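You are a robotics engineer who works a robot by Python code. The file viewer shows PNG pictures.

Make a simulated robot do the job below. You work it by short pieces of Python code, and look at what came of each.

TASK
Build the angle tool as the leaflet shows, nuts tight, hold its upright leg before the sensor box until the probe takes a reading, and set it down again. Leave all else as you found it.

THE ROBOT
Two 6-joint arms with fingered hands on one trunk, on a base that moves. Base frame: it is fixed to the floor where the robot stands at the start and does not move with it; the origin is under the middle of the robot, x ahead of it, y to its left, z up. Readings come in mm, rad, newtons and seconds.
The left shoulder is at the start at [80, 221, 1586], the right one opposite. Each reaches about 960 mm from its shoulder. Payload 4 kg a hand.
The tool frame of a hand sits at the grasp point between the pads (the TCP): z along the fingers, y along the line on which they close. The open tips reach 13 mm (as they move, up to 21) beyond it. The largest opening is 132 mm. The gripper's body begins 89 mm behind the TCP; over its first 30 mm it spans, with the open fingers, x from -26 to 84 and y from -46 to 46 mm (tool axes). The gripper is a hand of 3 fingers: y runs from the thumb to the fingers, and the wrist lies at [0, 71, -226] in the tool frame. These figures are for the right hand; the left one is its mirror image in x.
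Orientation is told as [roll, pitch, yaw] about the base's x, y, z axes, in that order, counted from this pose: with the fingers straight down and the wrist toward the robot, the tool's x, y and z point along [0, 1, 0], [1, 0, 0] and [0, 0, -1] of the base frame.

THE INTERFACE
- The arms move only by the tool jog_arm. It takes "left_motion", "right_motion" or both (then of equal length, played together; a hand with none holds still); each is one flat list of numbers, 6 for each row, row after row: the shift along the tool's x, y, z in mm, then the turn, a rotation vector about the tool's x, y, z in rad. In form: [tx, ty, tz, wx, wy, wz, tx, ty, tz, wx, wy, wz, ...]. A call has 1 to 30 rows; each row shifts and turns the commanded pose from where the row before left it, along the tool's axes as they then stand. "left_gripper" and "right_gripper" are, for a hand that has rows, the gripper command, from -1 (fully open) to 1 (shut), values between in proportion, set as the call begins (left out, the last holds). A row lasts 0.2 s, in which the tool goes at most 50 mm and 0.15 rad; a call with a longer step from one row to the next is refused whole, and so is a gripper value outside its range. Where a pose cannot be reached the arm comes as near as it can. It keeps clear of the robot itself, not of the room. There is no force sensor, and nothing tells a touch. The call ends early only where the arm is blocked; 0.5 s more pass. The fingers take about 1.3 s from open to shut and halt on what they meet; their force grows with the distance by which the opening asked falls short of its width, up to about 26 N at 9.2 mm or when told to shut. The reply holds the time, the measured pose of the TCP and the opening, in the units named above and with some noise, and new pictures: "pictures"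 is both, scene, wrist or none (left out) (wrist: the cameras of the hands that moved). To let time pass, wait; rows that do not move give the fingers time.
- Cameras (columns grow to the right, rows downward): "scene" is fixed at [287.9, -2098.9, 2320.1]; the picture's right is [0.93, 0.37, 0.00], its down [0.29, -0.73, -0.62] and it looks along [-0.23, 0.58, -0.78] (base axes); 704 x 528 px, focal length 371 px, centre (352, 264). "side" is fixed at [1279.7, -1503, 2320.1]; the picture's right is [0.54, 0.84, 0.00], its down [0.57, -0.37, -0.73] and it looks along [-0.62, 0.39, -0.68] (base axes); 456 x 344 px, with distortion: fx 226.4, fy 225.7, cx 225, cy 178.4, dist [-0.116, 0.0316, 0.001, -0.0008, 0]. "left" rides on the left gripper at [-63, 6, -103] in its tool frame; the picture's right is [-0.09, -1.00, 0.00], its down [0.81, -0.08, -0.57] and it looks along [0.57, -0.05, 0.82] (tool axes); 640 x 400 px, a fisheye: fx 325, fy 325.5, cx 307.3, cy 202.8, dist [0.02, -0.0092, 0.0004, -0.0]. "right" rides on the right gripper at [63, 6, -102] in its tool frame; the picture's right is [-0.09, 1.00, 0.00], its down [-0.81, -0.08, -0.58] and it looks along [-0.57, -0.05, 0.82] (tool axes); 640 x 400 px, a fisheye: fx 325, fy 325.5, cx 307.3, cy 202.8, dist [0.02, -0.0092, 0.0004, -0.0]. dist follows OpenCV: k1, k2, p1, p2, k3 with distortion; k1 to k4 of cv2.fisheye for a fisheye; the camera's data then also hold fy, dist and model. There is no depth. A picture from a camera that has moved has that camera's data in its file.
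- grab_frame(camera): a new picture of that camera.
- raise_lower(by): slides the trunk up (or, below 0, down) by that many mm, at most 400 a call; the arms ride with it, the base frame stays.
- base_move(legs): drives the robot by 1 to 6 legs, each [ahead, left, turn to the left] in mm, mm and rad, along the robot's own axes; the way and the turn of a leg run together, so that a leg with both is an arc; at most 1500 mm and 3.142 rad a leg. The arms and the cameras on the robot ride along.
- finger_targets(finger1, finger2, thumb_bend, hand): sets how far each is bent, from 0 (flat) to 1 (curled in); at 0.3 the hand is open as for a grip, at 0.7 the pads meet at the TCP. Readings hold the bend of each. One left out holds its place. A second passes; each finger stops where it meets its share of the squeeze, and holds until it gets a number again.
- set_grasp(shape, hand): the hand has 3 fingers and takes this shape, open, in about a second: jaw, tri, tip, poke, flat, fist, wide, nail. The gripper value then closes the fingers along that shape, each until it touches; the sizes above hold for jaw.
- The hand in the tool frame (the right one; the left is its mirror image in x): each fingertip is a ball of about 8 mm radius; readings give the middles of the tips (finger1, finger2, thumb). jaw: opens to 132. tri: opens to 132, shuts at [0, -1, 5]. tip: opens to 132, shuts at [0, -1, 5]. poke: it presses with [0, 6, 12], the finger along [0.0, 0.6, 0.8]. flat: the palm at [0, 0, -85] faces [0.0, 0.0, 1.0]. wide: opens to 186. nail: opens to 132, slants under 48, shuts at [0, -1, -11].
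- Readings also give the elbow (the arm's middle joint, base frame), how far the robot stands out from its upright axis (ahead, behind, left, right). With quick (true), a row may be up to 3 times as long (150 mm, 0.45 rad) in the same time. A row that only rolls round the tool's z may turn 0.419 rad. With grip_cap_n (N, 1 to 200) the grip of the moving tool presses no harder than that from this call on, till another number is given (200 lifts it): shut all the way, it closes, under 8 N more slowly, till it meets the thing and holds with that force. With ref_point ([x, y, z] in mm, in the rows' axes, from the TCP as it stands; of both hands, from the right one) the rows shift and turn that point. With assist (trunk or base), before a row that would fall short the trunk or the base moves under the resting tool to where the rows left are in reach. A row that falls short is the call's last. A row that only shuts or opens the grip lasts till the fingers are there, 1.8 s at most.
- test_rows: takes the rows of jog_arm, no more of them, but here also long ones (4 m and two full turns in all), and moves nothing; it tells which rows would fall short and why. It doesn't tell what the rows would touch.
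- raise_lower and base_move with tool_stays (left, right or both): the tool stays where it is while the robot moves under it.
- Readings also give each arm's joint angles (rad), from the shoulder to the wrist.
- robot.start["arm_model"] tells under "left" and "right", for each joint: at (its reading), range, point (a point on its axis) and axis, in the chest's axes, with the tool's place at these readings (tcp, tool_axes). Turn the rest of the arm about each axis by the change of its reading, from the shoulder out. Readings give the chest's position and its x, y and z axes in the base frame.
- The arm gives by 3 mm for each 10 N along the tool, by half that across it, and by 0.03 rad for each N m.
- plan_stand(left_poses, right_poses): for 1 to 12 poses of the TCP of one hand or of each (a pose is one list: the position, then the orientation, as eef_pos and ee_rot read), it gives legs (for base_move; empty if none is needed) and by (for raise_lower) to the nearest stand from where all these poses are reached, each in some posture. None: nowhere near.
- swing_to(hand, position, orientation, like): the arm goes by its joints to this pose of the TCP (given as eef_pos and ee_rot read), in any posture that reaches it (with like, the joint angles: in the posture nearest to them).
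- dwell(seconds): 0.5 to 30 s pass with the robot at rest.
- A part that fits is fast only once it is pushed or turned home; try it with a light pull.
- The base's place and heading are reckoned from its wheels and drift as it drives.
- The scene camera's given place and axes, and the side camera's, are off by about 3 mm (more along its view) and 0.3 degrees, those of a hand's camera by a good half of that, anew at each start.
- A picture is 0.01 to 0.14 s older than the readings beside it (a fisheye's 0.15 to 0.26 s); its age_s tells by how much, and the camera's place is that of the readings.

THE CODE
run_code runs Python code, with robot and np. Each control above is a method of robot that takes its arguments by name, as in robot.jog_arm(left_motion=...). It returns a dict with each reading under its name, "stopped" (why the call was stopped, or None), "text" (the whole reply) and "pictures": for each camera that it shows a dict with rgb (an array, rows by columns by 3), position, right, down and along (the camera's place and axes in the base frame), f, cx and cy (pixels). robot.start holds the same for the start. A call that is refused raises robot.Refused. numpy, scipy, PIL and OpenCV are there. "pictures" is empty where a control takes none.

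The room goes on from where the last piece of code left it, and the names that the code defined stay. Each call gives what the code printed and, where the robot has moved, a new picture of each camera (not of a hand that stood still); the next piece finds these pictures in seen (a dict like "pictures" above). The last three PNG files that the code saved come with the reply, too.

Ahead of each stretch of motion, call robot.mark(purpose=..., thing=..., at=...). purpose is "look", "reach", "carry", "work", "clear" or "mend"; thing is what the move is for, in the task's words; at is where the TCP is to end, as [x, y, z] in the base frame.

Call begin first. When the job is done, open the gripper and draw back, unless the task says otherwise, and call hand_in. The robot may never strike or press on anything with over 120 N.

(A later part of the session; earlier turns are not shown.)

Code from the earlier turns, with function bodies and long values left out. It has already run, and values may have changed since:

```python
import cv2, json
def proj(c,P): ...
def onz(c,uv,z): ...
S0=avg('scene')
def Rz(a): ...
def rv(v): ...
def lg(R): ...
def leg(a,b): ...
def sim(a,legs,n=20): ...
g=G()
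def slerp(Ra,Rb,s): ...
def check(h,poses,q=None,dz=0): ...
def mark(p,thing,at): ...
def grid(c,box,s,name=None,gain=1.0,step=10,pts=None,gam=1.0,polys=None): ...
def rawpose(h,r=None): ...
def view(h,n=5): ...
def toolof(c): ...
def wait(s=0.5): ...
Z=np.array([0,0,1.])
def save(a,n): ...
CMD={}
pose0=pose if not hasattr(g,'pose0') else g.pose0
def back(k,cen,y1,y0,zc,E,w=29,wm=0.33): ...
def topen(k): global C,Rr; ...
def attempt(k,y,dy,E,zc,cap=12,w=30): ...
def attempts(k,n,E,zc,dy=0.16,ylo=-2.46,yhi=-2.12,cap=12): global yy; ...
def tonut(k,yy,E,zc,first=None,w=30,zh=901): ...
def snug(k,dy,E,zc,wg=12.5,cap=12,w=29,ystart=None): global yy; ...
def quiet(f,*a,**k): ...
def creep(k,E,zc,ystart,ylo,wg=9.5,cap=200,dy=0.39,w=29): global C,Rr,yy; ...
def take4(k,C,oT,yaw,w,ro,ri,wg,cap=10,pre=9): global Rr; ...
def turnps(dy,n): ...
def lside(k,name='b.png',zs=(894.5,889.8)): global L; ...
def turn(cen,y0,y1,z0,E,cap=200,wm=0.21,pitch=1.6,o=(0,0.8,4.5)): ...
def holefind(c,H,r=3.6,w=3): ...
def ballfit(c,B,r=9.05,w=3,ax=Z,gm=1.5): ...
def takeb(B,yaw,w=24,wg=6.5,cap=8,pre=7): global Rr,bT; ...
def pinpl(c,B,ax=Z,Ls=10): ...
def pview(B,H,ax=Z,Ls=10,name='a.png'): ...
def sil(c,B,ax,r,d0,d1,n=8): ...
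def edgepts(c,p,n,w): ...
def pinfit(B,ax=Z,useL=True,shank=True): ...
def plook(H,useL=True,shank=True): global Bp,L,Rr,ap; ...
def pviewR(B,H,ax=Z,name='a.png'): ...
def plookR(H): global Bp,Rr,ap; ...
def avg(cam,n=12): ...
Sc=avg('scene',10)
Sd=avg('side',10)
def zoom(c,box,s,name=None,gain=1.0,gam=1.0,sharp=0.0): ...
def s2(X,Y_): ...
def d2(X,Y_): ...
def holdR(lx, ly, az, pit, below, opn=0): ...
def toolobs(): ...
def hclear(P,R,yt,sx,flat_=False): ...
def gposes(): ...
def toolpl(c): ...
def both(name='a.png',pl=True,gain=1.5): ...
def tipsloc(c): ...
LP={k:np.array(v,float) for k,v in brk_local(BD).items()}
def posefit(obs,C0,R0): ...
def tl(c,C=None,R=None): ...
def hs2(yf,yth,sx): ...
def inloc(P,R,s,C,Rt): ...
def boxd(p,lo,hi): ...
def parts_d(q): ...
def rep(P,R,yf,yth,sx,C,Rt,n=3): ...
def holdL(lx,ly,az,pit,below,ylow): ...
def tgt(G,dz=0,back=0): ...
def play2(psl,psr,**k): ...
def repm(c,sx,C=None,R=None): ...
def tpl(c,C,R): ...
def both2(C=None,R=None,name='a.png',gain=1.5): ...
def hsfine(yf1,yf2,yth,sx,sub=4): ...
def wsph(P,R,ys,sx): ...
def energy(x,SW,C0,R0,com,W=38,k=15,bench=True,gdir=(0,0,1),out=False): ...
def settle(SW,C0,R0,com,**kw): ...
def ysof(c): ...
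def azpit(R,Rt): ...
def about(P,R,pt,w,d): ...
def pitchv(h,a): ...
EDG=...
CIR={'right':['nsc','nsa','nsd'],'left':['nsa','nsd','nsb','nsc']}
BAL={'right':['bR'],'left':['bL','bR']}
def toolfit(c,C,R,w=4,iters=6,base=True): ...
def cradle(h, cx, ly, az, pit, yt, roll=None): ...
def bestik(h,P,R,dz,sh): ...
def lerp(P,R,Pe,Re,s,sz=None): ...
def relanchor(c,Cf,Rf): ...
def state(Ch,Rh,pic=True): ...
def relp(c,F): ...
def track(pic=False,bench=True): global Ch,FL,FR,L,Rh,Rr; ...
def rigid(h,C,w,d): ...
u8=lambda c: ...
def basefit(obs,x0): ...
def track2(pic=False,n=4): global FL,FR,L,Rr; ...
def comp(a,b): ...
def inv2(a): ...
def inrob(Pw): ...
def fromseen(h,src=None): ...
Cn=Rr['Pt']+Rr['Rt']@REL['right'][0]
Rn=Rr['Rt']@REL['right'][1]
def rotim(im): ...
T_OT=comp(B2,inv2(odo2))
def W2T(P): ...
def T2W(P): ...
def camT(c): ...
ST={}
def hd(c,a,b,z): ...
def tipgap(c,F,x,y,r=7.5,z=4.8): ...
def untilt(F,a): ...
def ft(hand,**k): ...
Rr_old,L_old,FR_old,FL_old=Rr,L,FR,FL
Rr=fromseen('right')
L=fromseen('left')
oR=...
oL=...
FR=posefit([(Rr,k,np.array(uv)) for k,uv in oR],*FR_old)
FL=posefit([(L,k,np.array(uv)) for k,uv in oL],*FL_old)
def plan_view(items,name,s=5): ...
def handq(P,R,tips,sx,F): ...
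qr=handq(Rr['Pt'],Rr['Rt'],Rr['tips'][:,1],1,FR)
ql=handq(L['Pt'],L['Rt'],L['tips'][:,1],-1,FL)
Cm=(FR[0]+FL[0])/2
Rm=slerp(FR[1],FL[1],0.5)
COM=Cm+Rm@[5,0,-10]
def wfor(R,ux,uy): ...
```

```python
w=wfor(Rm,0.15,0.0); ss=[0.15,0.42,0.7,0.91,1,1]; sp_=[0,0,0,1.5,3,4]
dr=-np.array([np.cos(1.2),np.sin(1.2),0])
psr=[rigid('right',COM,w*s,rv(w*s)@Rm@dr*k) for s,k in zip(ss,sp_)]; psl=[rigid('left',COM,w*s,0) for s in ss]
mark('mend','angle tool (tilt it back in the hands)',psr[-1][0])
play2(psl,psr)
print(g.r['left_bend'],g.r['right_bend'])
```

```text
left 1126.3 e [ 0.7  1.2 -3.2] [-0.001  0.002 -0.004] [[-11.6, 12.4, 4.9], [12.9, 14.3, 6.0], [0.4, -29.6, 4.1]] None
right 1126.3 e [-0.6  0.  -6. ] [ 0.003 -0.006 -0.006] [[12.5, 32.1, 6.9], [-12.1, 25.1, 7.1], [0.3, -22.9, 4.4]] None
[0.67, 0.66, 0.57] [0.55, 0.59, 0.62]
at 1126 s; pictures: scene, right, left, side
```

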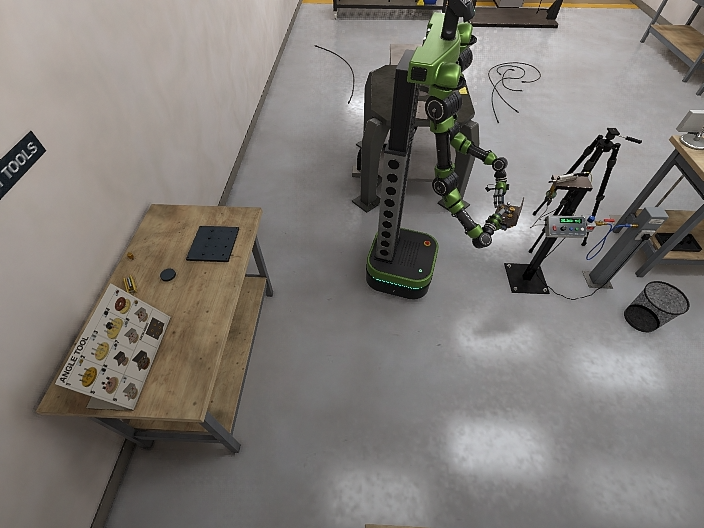

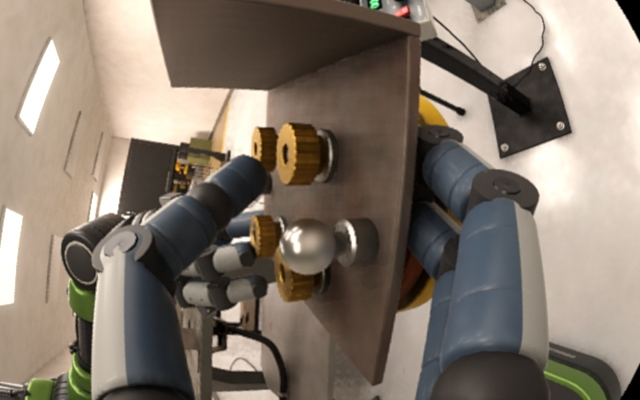

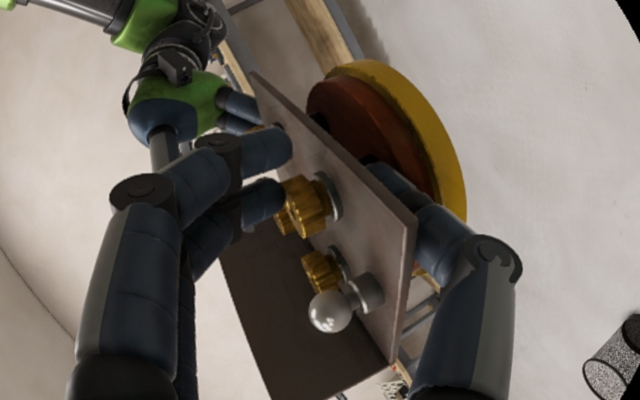

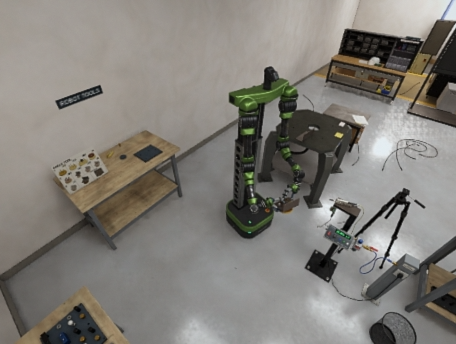

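```python
def wide_fit(c,F):
    F=toolfit(c,*F,w=10,iters=5); return toolfit(c,*F,w=3,iters=4)
def refit(src=None,pic=True,wide=True):
    global Rr,L,FR,FL
    pr=relp(Rr,FR); pl=relp(L,FL); Rr=fromseen('right',src); L=fromseen('left',src)
    f=wide_fit if wide else (lambda c,F:toolfit(c,*F))
    FR=f(Rr,(Rr['Pt']+Rr['Rt']@pr[0],Rr['Rt']@pr[1])); FL=f(L,(L['Pt']+L['Rt']@pl[0],L['Rt']@pl[1])); show(pic)
def show(pic=True):
    for c,F,sx in ((Rr,FR,1),(L,FL,-1)):
        print('z',F[0][2].round(1),'world up in tool',(F[1].T@Z).round(3),tl(c,*F),azpit(c['Rt'],F[1])); print('   ',repm(c,sx,*F))
    print('R-L',(FR[1].T@(FR[0]-FL[0])).round(1),lg(FL[1].T@FR[1]).round(3))
    if pic: save(np.vstack([grid(c,(40,0,600,400),2.4,None,1.4,gam=0.8,step=20,polys=tpl(c,*F)) for c,F in ((Rr,FR),(L,FL))]),'a.png')
refit()
```

```text
z 916.5 world up in tool [ 0.191 -0.024  0.981] [[35.7, -52.8, -13.1], [12.8, -41.4, -13.0], [17.6, -29.2, 34.9]] (1.12, 0.322)
    [('f1', [(0.4, 'flat'), (5.6, 'disc'), (9.4, 'slsc')]), ('f2', [(-1.5, 'disc'), (0.1, 'shR'), (0.2, 'flat')]), ('th', [(8.3, 'sc'), (21.5, 'ballR'), (23.1, 'wsc')])]
z 916.0 world up in tool [ 0.195 -0.012  0.981] [[-56.6, 25.4, 19.1], [-33.5, 24.0, 27.3], [-34.7, 43.9, -13.8]] (-1.425, 0.407)
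    [('f1', [(10.9, 'sa'), (12.0, 'flat'), (17.7, 'wsa')]), ('f2', [(1.8, 'sa'), (16.6, 'wsa'), (20.0, 'flat')]), ('th', [(-1.0, 'slsa'), (0.7, 'flat'), (1.6, 'disc')])]
R-L [ 1.4 -3.   0.2] [-0.007  0.004  0.025]
at 1126 s; pictures: a.png
```

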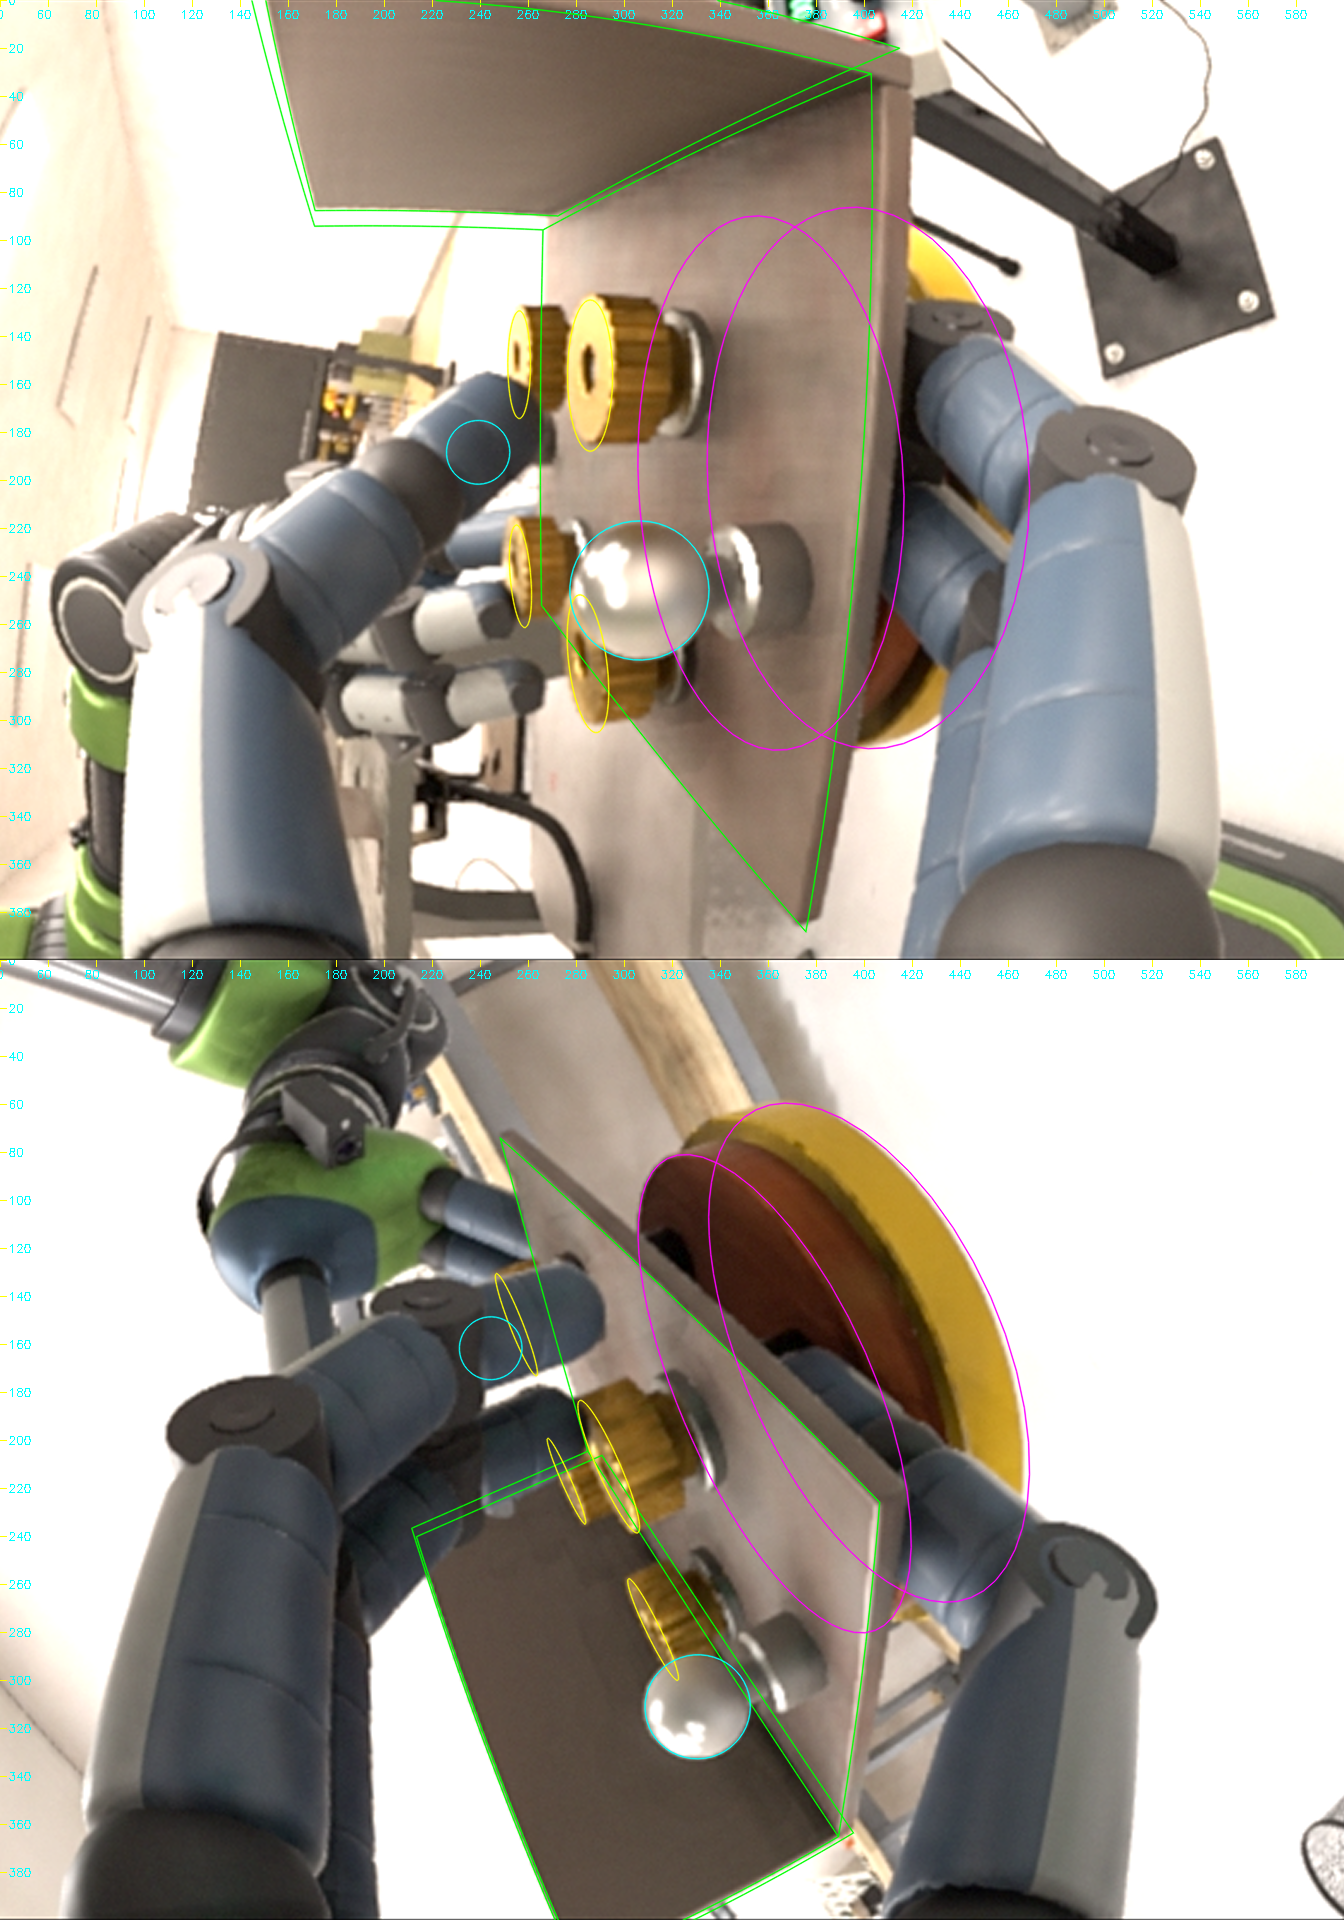

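```python
def grab2():
    return {h:robot.grab_frame(camera=h)['pictures'][h] for h in ('right','left')}
wait(2.0); print(g.r['time'],g.r['right_fingertips'],g.r['left_fingertips'],g.r['left_bend'])
p2=grab2(); refit(p2)
```

```text
1128.3 [[12.5, 32.1, 6.9], [-11.8, 24.2, 7.1], [0.3, -22.9, 4.4]] [[-11.6, 12.4, 4.9], [11.6, 14.1, 7.2], [0.4, -29.6, 4.1]] [0.67, 0.66, 0.57]
z 919.7 world up in tool [ 0.192 -0.044  0.98 ] [[34.4, -48.8, -15.6], [11.8, -36.9, -14.4], [16.7, -25.9, 32.8]] (1.11, 0.304)
    [('f1', [(1.8, 'disc'), (3.0, 'flat'), (5.2, 'slsc')]), ('f2', [(-5.3, 'disc'), (-1.0, 'slsc'), (1.7, 'flat')]), ('th', [(6.2, 'sc'), (21.0, 'wsc'), (22.3, 'ballR')])]
z 917.6 world up in tool [ 0.198 -0.021  0.98 ] [[-55.9, 25.0, 18.9], [-33.8, 22.7, 26.0], [-34.3, 43.9, -14.0]] (-1.419, 0.416)
    [('f1', [(10.3, 'sa'), (11.7, 'flat'), (17.1, 'wsa')]), ('f2', [(1.3, 'sa'), (16.1, 'wsa'), (19.5, 'flat')]), ('th', [(-1.1, 'slsa'), (0.9, 'flat'), (1.5, 'disc')])]
R-L [ 1.5 -7.6  1.4] [-0.016  0.006  0.043]
at 1128 s; pictures: scene, side, a.png
```

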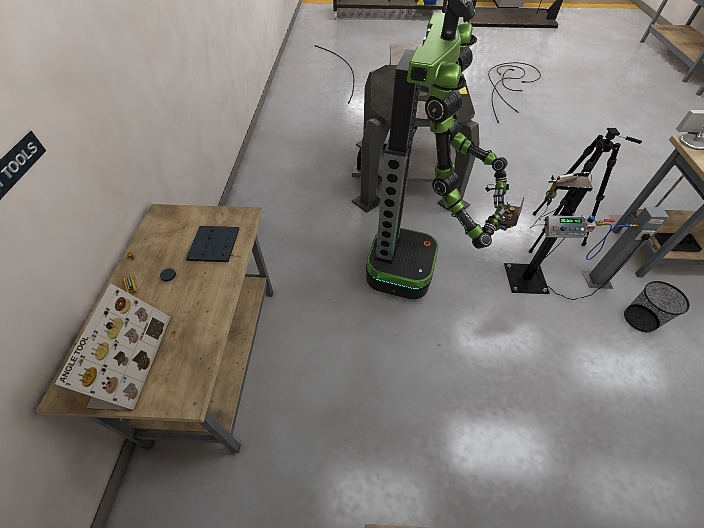

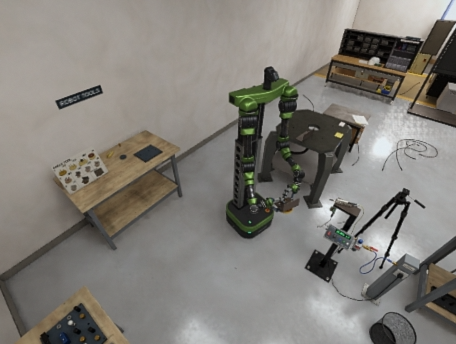

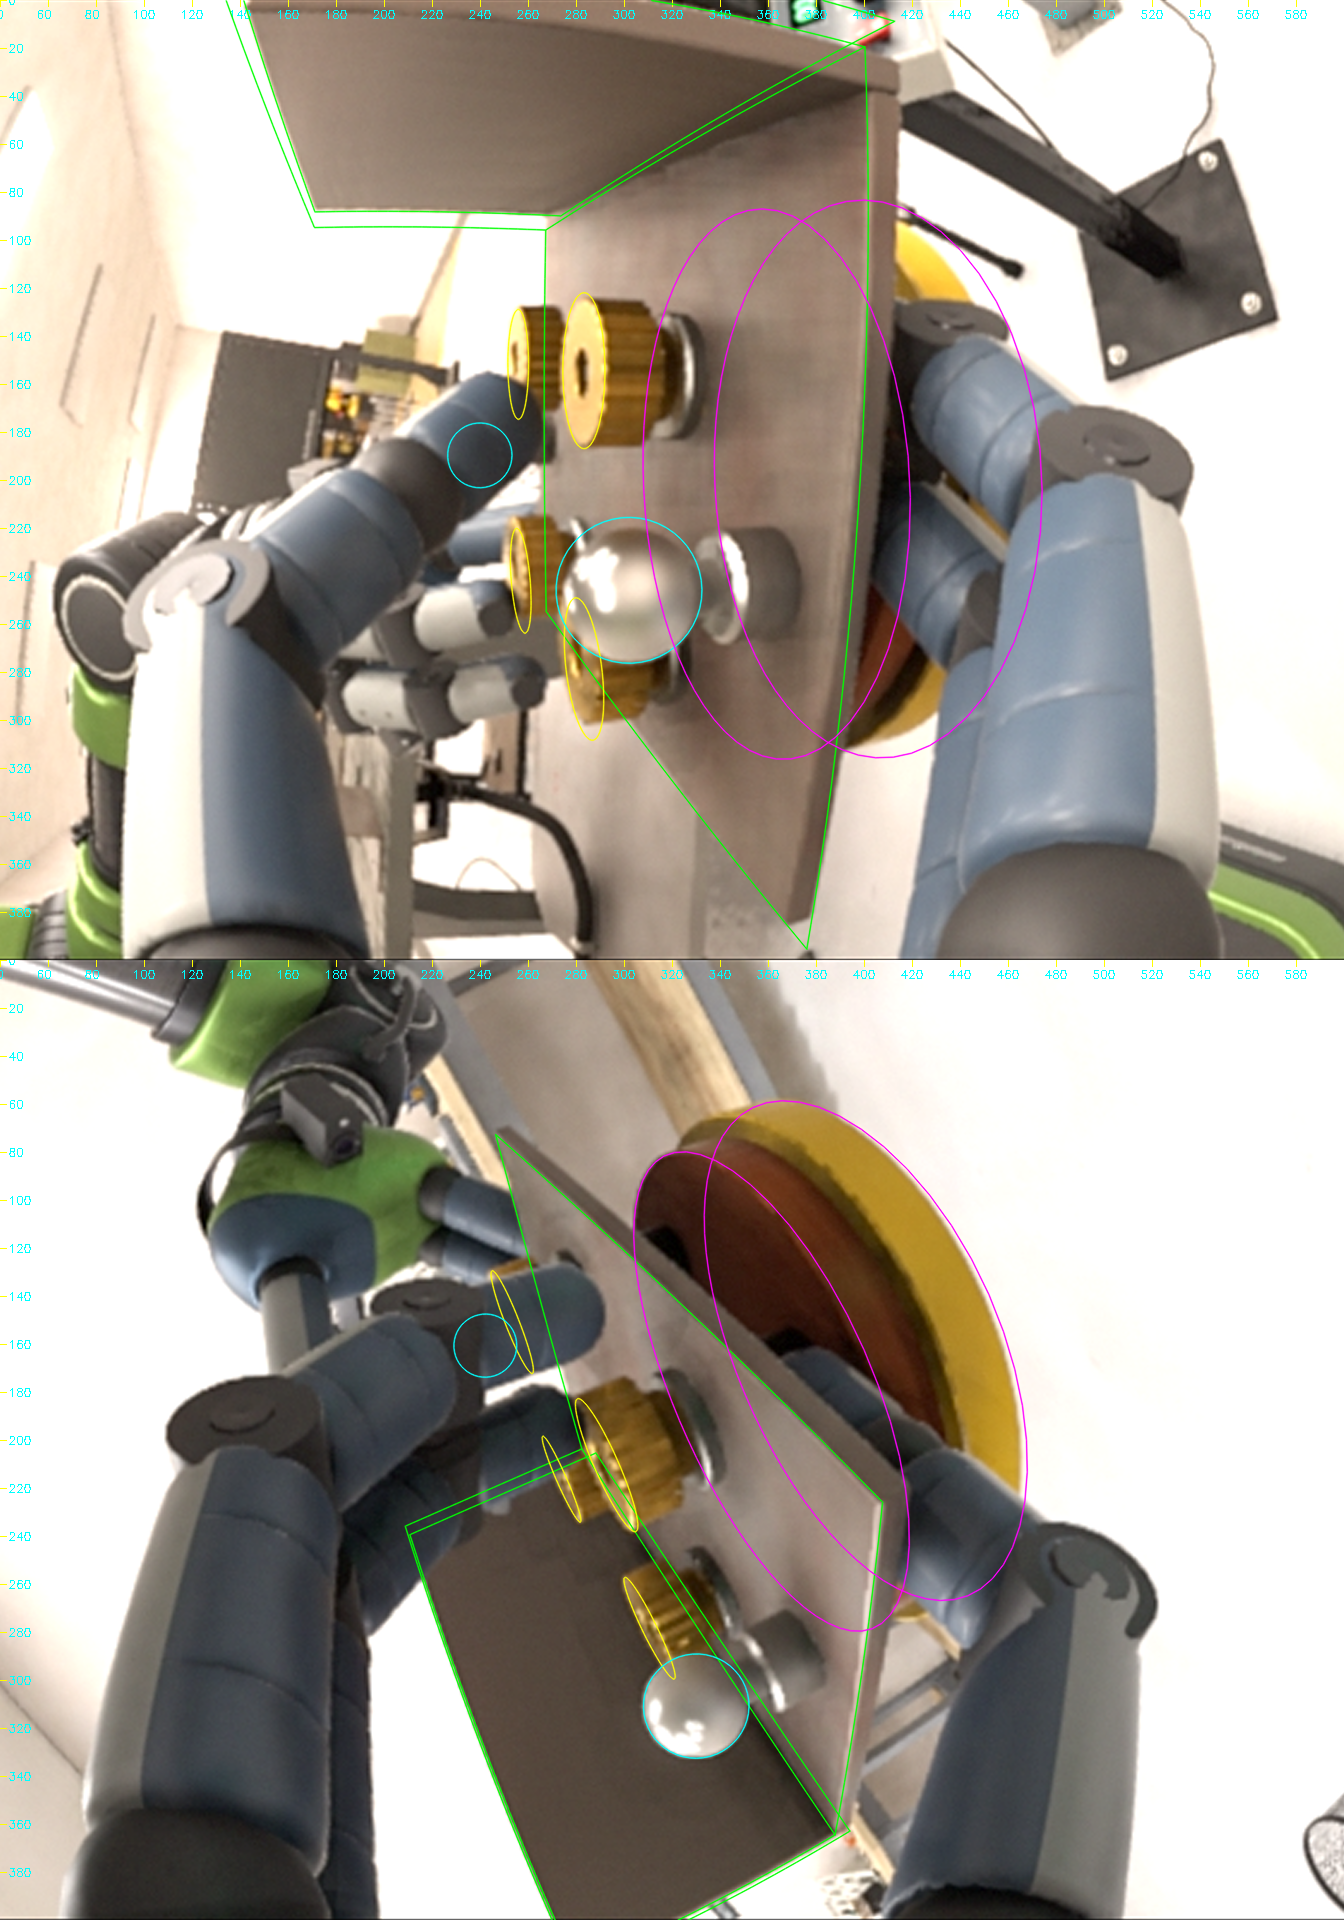

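```python
LP['fb_near']=np.array([-52.796,-79.6,-4.585]); LP['fm']=np.array([-52.796,-20,0.]); LP['im']=np.array([25,79.6,0.]); LP['tim']=np.array([65.517,60,68.446])
EDG['right']=[('i_near','f_near'),('ti_far','i_far'),('i_near','i_far'),('ti_near','ti_far'),('fm','f_near'),('o_near','fb_near'),('i_far','im'),('ti_near','i_near')]; CIR['right']=['nsc','nsb','nsa']; BAL['right']=['bR']
EDG['left']=[('f_far','f_near'),('f_far','i_far'),('ti_far','i_far'),('ti_far','ti_near'),('fb_far','fb_near'),('fb_far','o_far')]; BAL['left']=['bL']; CIR['left']=['nsa','nsb']
Rr=view('right',6); toolof(Rr); L=view('left',6); toolof(L)
FL=toolfit(L,*FL,w=3); FR=toolfit(Rr,FL[0]+FL[1]@[1.5,-1,0],FL[1]@rv(np.array([0,0,0.01])),w=6,iters=8); FR=toolfit(Rr,*FR,w=3); show()
```

```text
z 918.6 world up in tool [ 0.185 -0.017  0.983] [[36.7, -53.3, -13.5], [13.6, -42.6, -12.7], [17.5, -30.6, 34.4]] (1.157, 0.316)
    [('f1', [(0.9, 'flat'), (5.6, 'disc'), (10.3, 'slsc')]), ('f2', [(-1.0, 'disc'), (-0.1, 'flat'), (0.6, 'shR')]), ('th', [(7.8, 'sc'), (20.0, 'ballR'), (22.6, 'wsc')])]
z 917.6 world up in tool [ 0.199 -0.019  0.98 ] [[-55.8, 25.0, 19.0], [-33.6, 22.7, 26.0], [-34.2, 43.9, -14.0]] (-1.419, 0.415)
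    [('f1', [(10.2, 'sa'), (11.7, 'flat'), (17.0, 'wsa')]), ('f2', [(1.4, 'sa'), (16.2, 'wsa'), (19.6, 'flat')]), ('th', [(-1.1, 'slsa'), (0.9, 'flat'), (1.4, 'disc')])]
R-L [ 2.3 -1.3  0.6] [ 0.     0.014 -0.009]
at 1128 s; pictures: a.png
```

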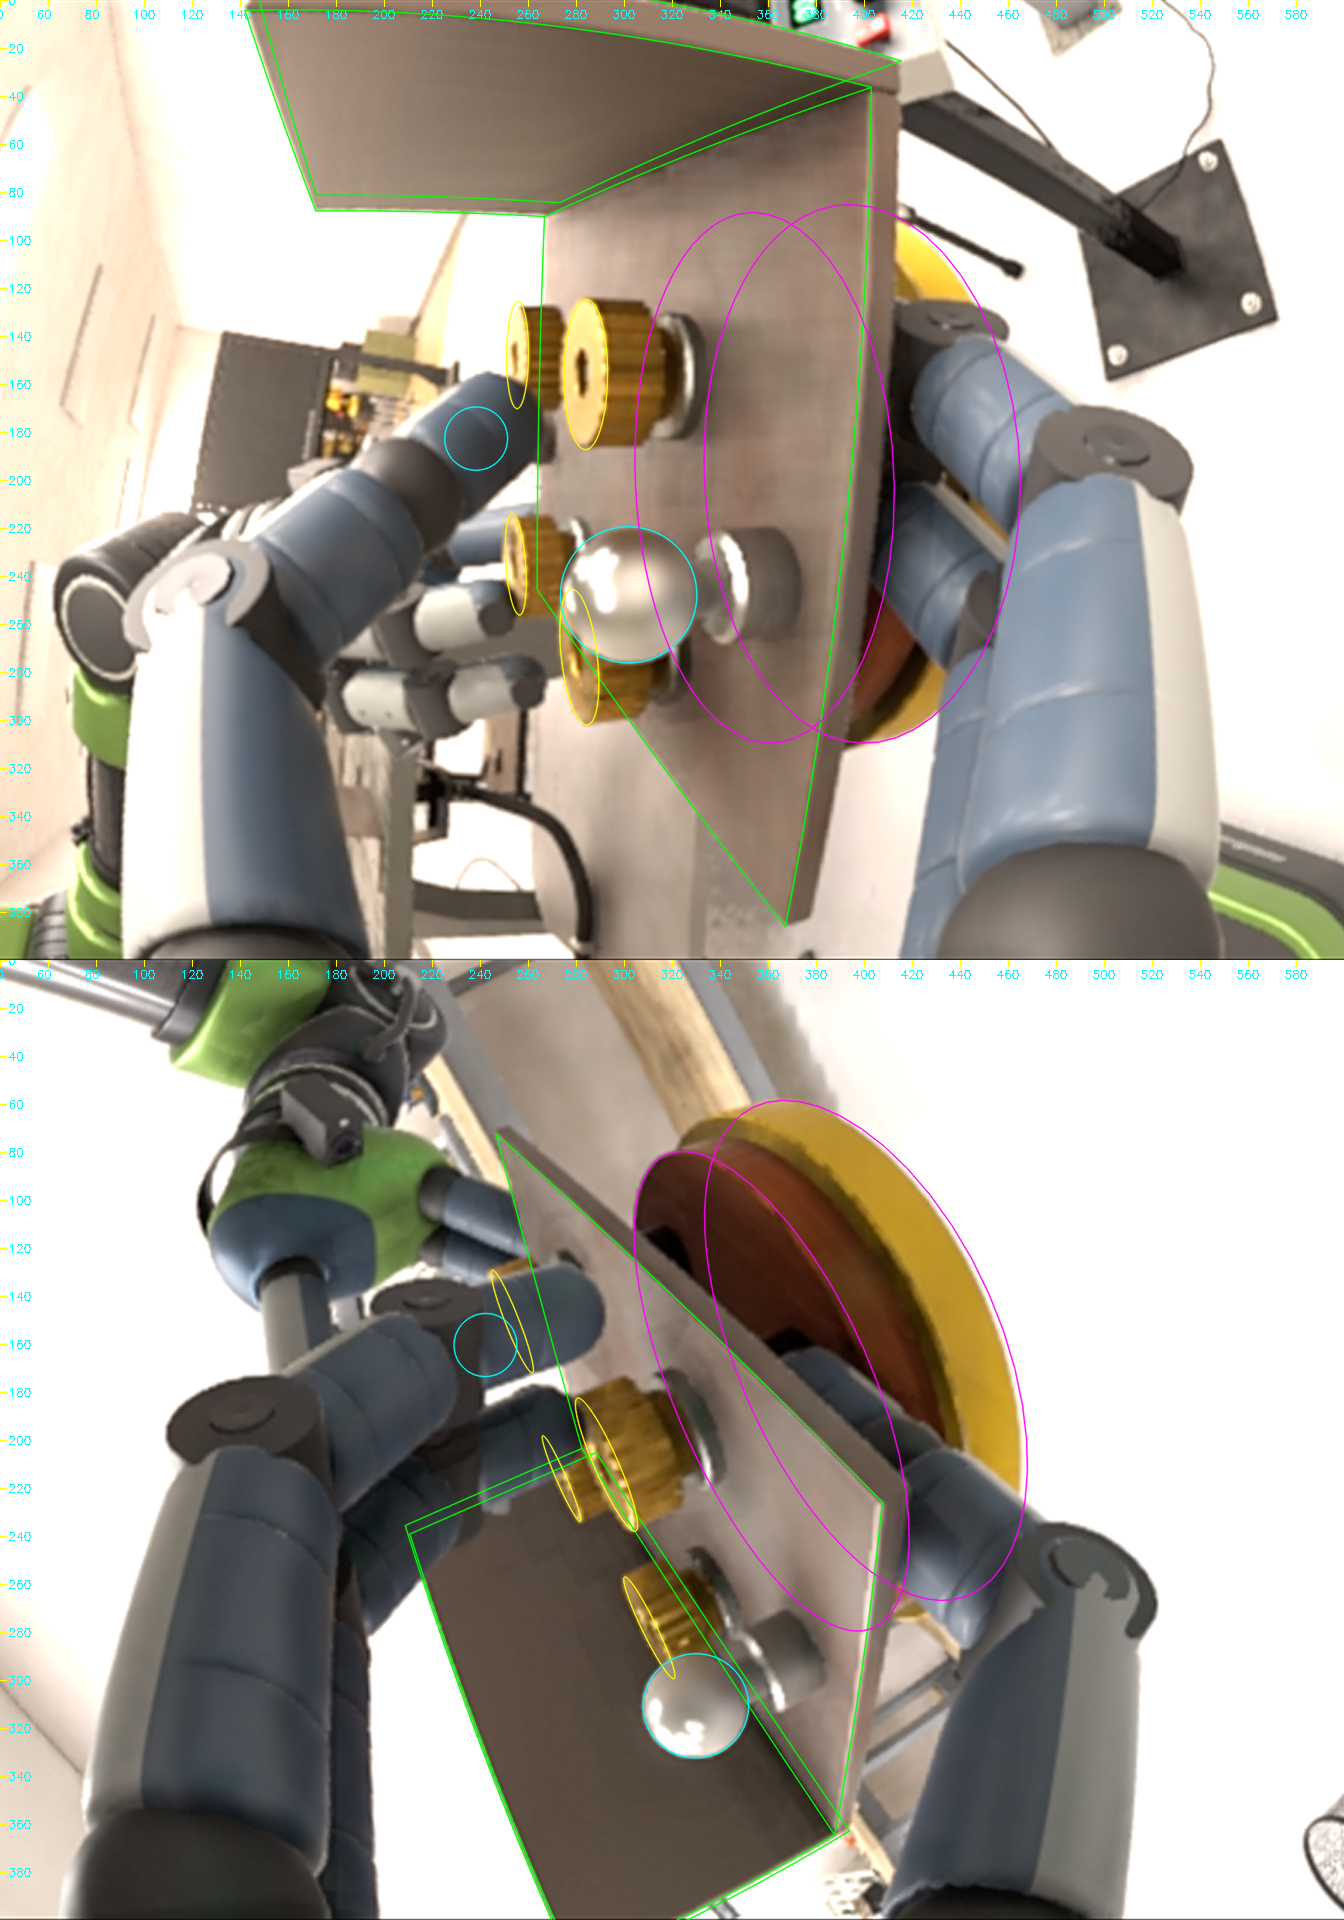

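```python
RT=camT(Rr); b4=onz(S0,[(508.7,265.5),(515,288),(544.8,289.5)],14)
print(proj(RT,b4).round(1),'seen',[(40+1118/2.4,355/2.4),(40+1251/2.4,303/2.4),(40+1208/2.4,161/2.4)])
Cm=(FR[0]+FL[0])/2; Rm=slerp(FR[1],FL[1],0.5)
def toolT():
    Cm=(FR[0]+FL[0])/2; Rm=slerp(FR[1],FL[1],0.5); return W2T(Cm),Rz(T_OT[2])@g.R@Rm
CT,RT_=toolT(); yawt=np.arctan2(-RT_[0,1],RT_[1,1]); print(CT.round(1),yawt,RT_.round(3))
Bnow=comp(T_OT,np.array(g.r['robot x, y, heading'])); print(Bnow)
Cr=Rz(-Bnow[2])@(CT-np.r_[Bnow[:2],0]); Rrob=Rz(-Bnow[2])@RT_; print('in robot',Cr.round(1),yawt-Bnow[2])
TIP=np.array([708.,-123,956]); SEN=np.array([744.,-100,860]); uP=np.array([np.cos(0.6),np.sin(0.6),0]); uS=np.array([np.cos(0.32),np.sin(0.32),0])
def goal(gap,yaw,lyp,lzp):
    hd_=yaw-(yawt-Bnow[2]); R=Rz(hd_)@Rrob; C=TIP-gap*uP-R@[70.1,lyp,lzp]; B=C-Rz(hd_)@Cr; return np.array([B[0],B[1],hd_]),B[2],C,R
def raytool(C,R,O,u):
    o=R.T@(O-C); d=R.T@(-u)
    for t in np.arange(0,300,0.5):
        D=parts_d(np.r_[o+d*t,0][None]); k=min(D,key=lambda k:D[k][0])
        if D[k][0]<=0: return k,t,(o+d*t).round(1)
for gap in (45,20):
    Bg,dz,C,R=goal(gap,0.46,-14,55); print(Bg.round(3),round(dz,1),raytool(C,R,TIP,uP),raytool(C,R,SEN,uS))
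Bg,dz,C,R=goal(45,0.46,-14,55); lg1=leg(Bnow,Bg); print(np.round(lg1,3))
for a in sim(Bnow,[lg1],10):
    R_=Rz(a[2])@Rrob; C_=np.r_[a[:2],dz]+Rz(a[2])@Cr; q=np.c_[(np.array([TIP,SEN,[764,-118,935],[744,-70,935]])-C_)@R_,np.zeros(4)]; D=parts_d(q)
    print(a.round(2),q[0,:3].round(),np.min(list(D.values()),0).round())
```

```text
[[503.6 150.7]
 [558.2 129.9]
 [541.9  69.7]] seen [(505.83333333333337, 147.91666666666669), (561.25, 126.25), (543.3333333333334, 67.08333333333334)]
[ 535.3 -435.8  918.1] -0.09365732013031379 [[ 0.977  0.094 -0.189]
 [-0.088  0.995  0.036]
 [ 0.192 -0.018  0.981]]
[   3.507 -333.693    0.074]
in robot [ 522.8 -141.   918.1] -0.16735779495764289
[ 107.003 -355.615    0.627] -29.8 ('leg', np.float64(45.5), array([ 69.6, -14.1,  55.1])) ('plate', np.float64(75.0), array([ 64.3,   9.1, -41.3]))
[ 127.636 -341.499    0.627] -29.8 ('leg', np.float64(20.5), array([ 69.6, -14.1,  55.1])) ('plate', np.float64(49.5), array([ 64.7,   2.1, -41.5]))
[ 90.83  -56.853   0.554]
[  13.12 -338.43    0.13] [158. 292.  43.] [231. 266. 261. 293.]
[  22.98 -342.63    0.18] [161. 259.  42.] [201. 236. 232. 263.]
[  33.05 -346.27    0.24] [161. 224.  42.] [171. 207. 204. 233.]
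[  43.31 -349.35    0.3 ] [160. 190.  41.] [143. 180. 178. 204.]
[  53.73 -351.86    0.35] [157. 156.  41.] [116. 154. 155. 177.]
[  64.27 -353.79    0.41] [152. 123.  42.] [ 93. 131. 137. 152.]
[  74.9  -355.14    0.46] [145.  89.  42.] [ 76. 114. 125. 130.]
[  85.58 -355.89    0.52] [136.  56.  43.] [ 66. 104. 116. 114.]
[  96.3  -356.05    0.57] [126.  24.  45.] [ 56.  88. 104. 105.]
[ 107.   -355.62    0.63] [114.  -8.  47.] [44. 72. 91. 95.]
at 1128 s; pictures: none, as the robot has not moved
```

```python
def hold(pic=False,n=1,quiet=False):
    global Rr,L,FR,FL
    pr=relp(Rr,FR); pl=relp(L,FL); Rr=view('right',n); toolof(Rr); L=view('left',n); toolof(L)
    FR=toolfit(Rr,*toolfit(Rr,Rr['Pt']+Rr['Rt']@pr[0],Rr['Rt']@pr[1],w=7,iters=3),w=3,iters=3); FL=toolfit(L,*toolfit(L,L['Pt']+L['Rt']@pl[0],L['Rt']@pl[1],w=7,iters=3),w=3,iters=3)
    d=[np.linalg.norm(relp(Rr,FR)[0]-pr[0]),np.linalg.norm(relp(L,FL)[0]-pl[0])]; print('shift',np.round(d,1))
    if not quiet: show(pic)
    return max(d)
def rd(): print(g.r['time'],g.r['stopped'],g.r['robot x, y, heading'],'R',[t[1] for t in g.r['right_fingertips']],'L',[t[1] for t in g.r['left_fingertips']])
def markbase(p,thing,Bg,dz=0):
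    Pe=comp(inv2(T_OT),Bg); at=np.r_[Pe[:2],dz]+Rz(Pe[2])@inrob(pose0('right')[0]); robot.mark(purpose=p,thing=thing,at=[round(float(x),1) for x in at])
markbase('carry','angle tool (upright leg before the sensor box)',Bg,-30)
g.r=robot.raise_lower(by=-30); rd(); CMD.clear()
if hold()<2.5:
    g.r=robot.base_move(legs=[[round(float(lg1[0]),1),round(float(lg1[1]),1),round(float(lg1[2]),3)]]); rd(); hold(True)
```

```text
1129.4 None [53.4, -348.1, 0.02] R [32.1, 24.2, -22.9] L [12.4, 14.9, -29.6]
shift [0.6 0.4]
z 887.9 world up in tool [ 0.187 -0.026  0.982] [[37.0, -53.5, -13.8], [13.8, -42.8, -12.8], [17.9, -31.2, 34.3]] (1.155, 0.309)
    [('f1', [(1.2, 'flat'), (5.4, 'disc'), (10.6, 'slsc')]), ('f2', [(-1.3, 'disc'), (0.1, 'flat'), (1.0, 'shR')]), ('th', [(7.7, 'sc'), (19.6, 'ballR'), (22.5, 'wsc')])]
z 888.3 world up in tool [ 0.201 -0.026  0.979] [[-55.7, 25.0, 18.8], [-34.0, 22.4, 26.5], [-34.2, 43.9, -14.1]] (-1.423, 0.42)
    [('f1', [(10.1, 'sa'), (11.6, 'flat'), (16.8, 'wsa')]), ('f2', [(1.9, 'sa'), (16.7, 'wsa'), (20.1, 'flat')]), ('th', [(-1.1, 'slsa'), (1.0, 'flat'), (1.4, 'disc')])]
R-L [ 2.7 -2.  -0.9] [-0.002  0.015 -0.01 ]
1136.2 None [157.2, -380.0, 0.564] R [32.1, 24.2, -22.9] L [12.4, 14.9, -29.6]
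shift [1.  1.6]
z 885.6 world up in tool [ 0.179 -0.029  0.983] [[37.2, -54.1, -13.7], [14.2, -43.0, -12.7], [18.6, -31.2, 34.3]] (1.143, 0.317)
    [('f1', [(1.1, 'flat'), (5.8, 'disc'), (11.2, 'slsc')]), ('f2', [(-0.9, 'disc'), (-0.0, 'flat'), (0.8, 'shR')]), ('th', [(7.7, 'sc'), (20.0, 'ballR'), (22.5, 'wsc')])]
z 884.3 world up in tool [ 0.179 -0.028  0.984] [[-54.6, 25.0, 18.8], [-32.9, 22.4, 26.8], [-32.5, 43.7, -13.9]] (-1.421, 0.412)
    [('f1', [(8.9, 'sa'), (11.4, 'flat'), (16.0, 'wsa')]), ('f2', [(2.1, 'sa'), (16.9, 'wsa'), (20.3, 'flat')]), ('th', [(-1.9, 'slsa'), (0.8, 'flat'), (1.3, 'disc')])]
R-L [ 2.7 -2.6  0.8] [-0.002  0.    -0.005]
at 1137 s; pictures: scene, right, left, side, a.png
```

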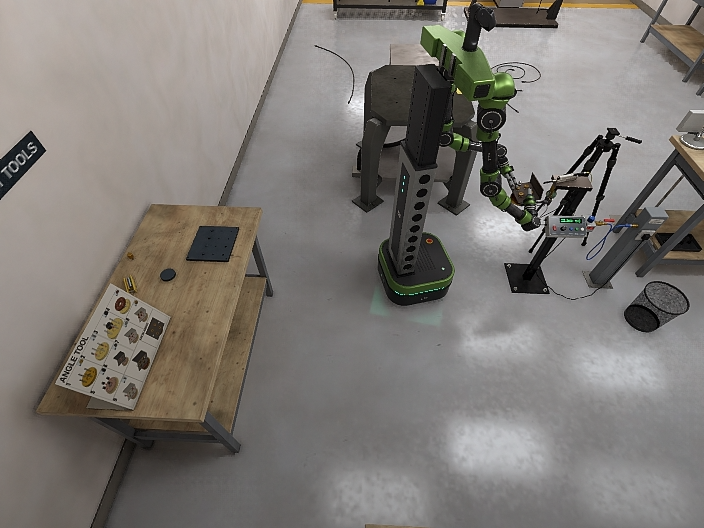

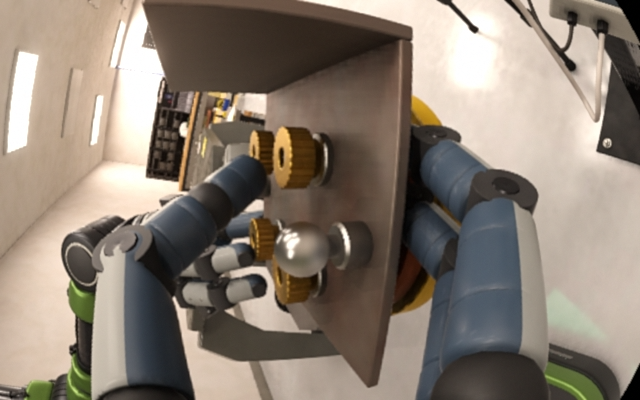

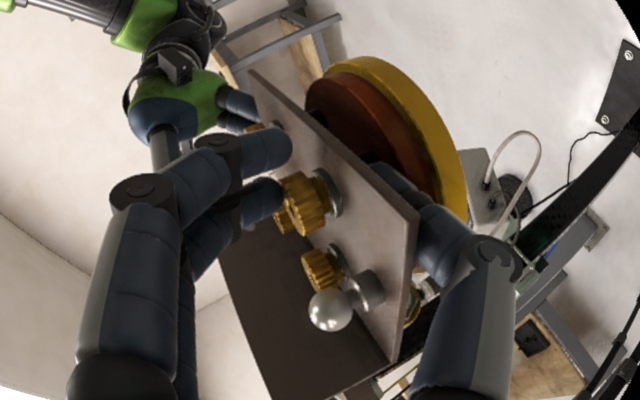

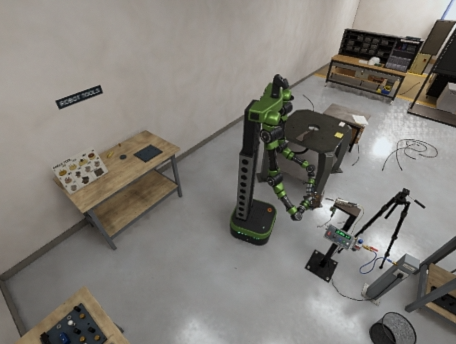

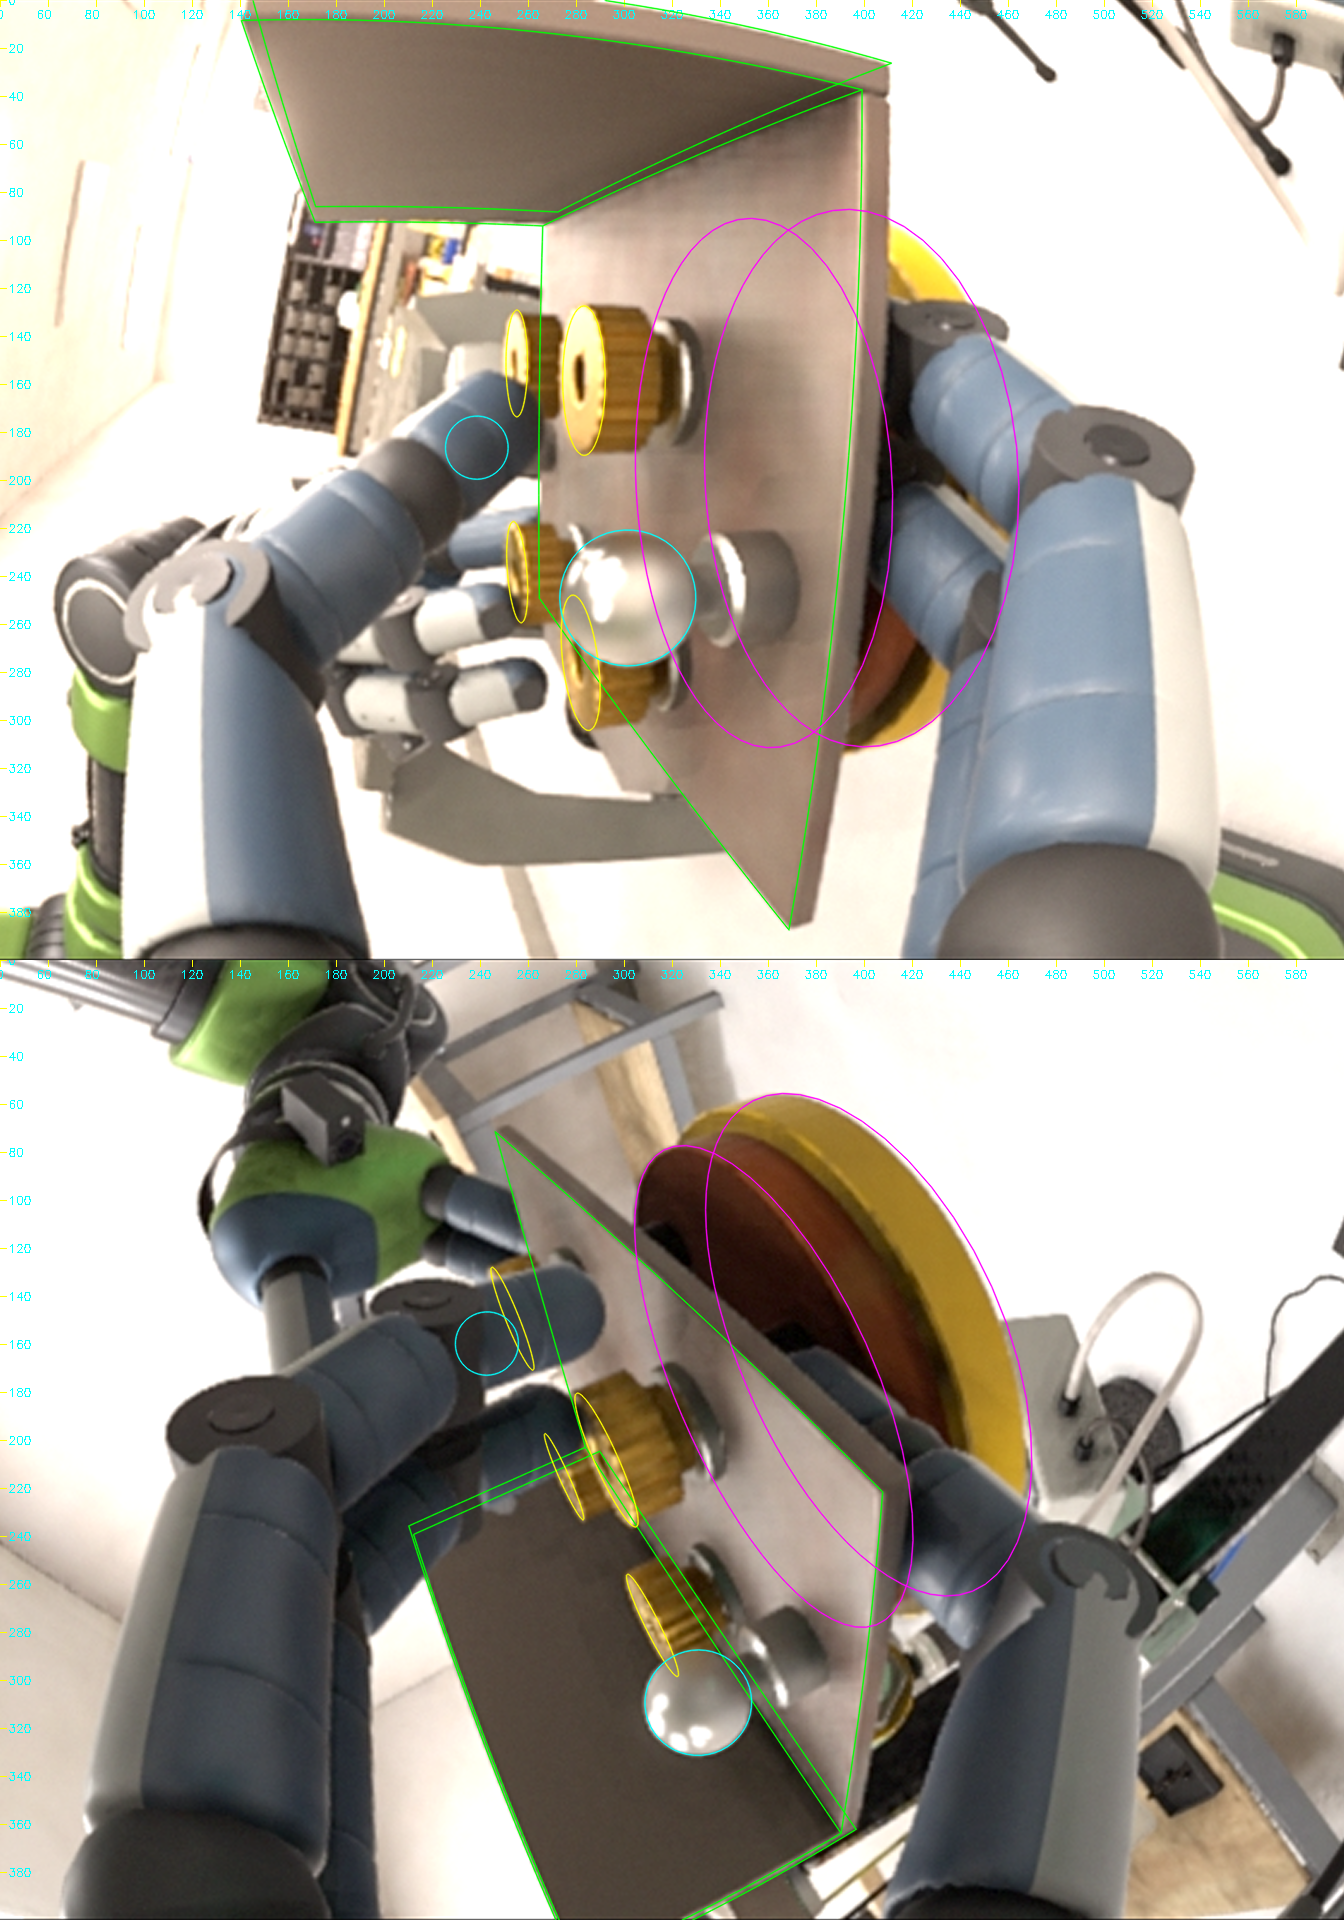

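```python
sc3=avg('scene',10); sd3=avg('side',10); L=view('left',6); toolof(L)
save(np.hstack([grid(u8(sc3),(505,160,600,245),9,None,1.2,gam=0.9,step=5),grid(u8(Sc),(540,160,600,245),9,None,1.2,gam=0.9,step=5)]),'a.png')
save(np.hstack([grid(u8(sd3),(295,170,370,255),11,None,1.2,gam=0.9,step=5),grid(u8(Sd),(315,170,370,255),11,None,1.2,gam=0.9,step=5)]),'b.png')
odo3=np.array(g.r['robot x, y, heading']); print(comp(T_OT,odo3))
LT=camT(L); print(proj(LT,SEN),proj(LT,ST['plug']))
save(grid(L,(350,240,470,400),7,None,1.5,gam=0.7,step=10,pts=proj(LT,[SEN,ST['plug'],TIP])),'c.png')
```

```text
[ 108.869 -359.975    0.618]
[389.834 297.511] [418.485 283.116]
at 1137 s; pictures: a.png, b.png, c.png
```

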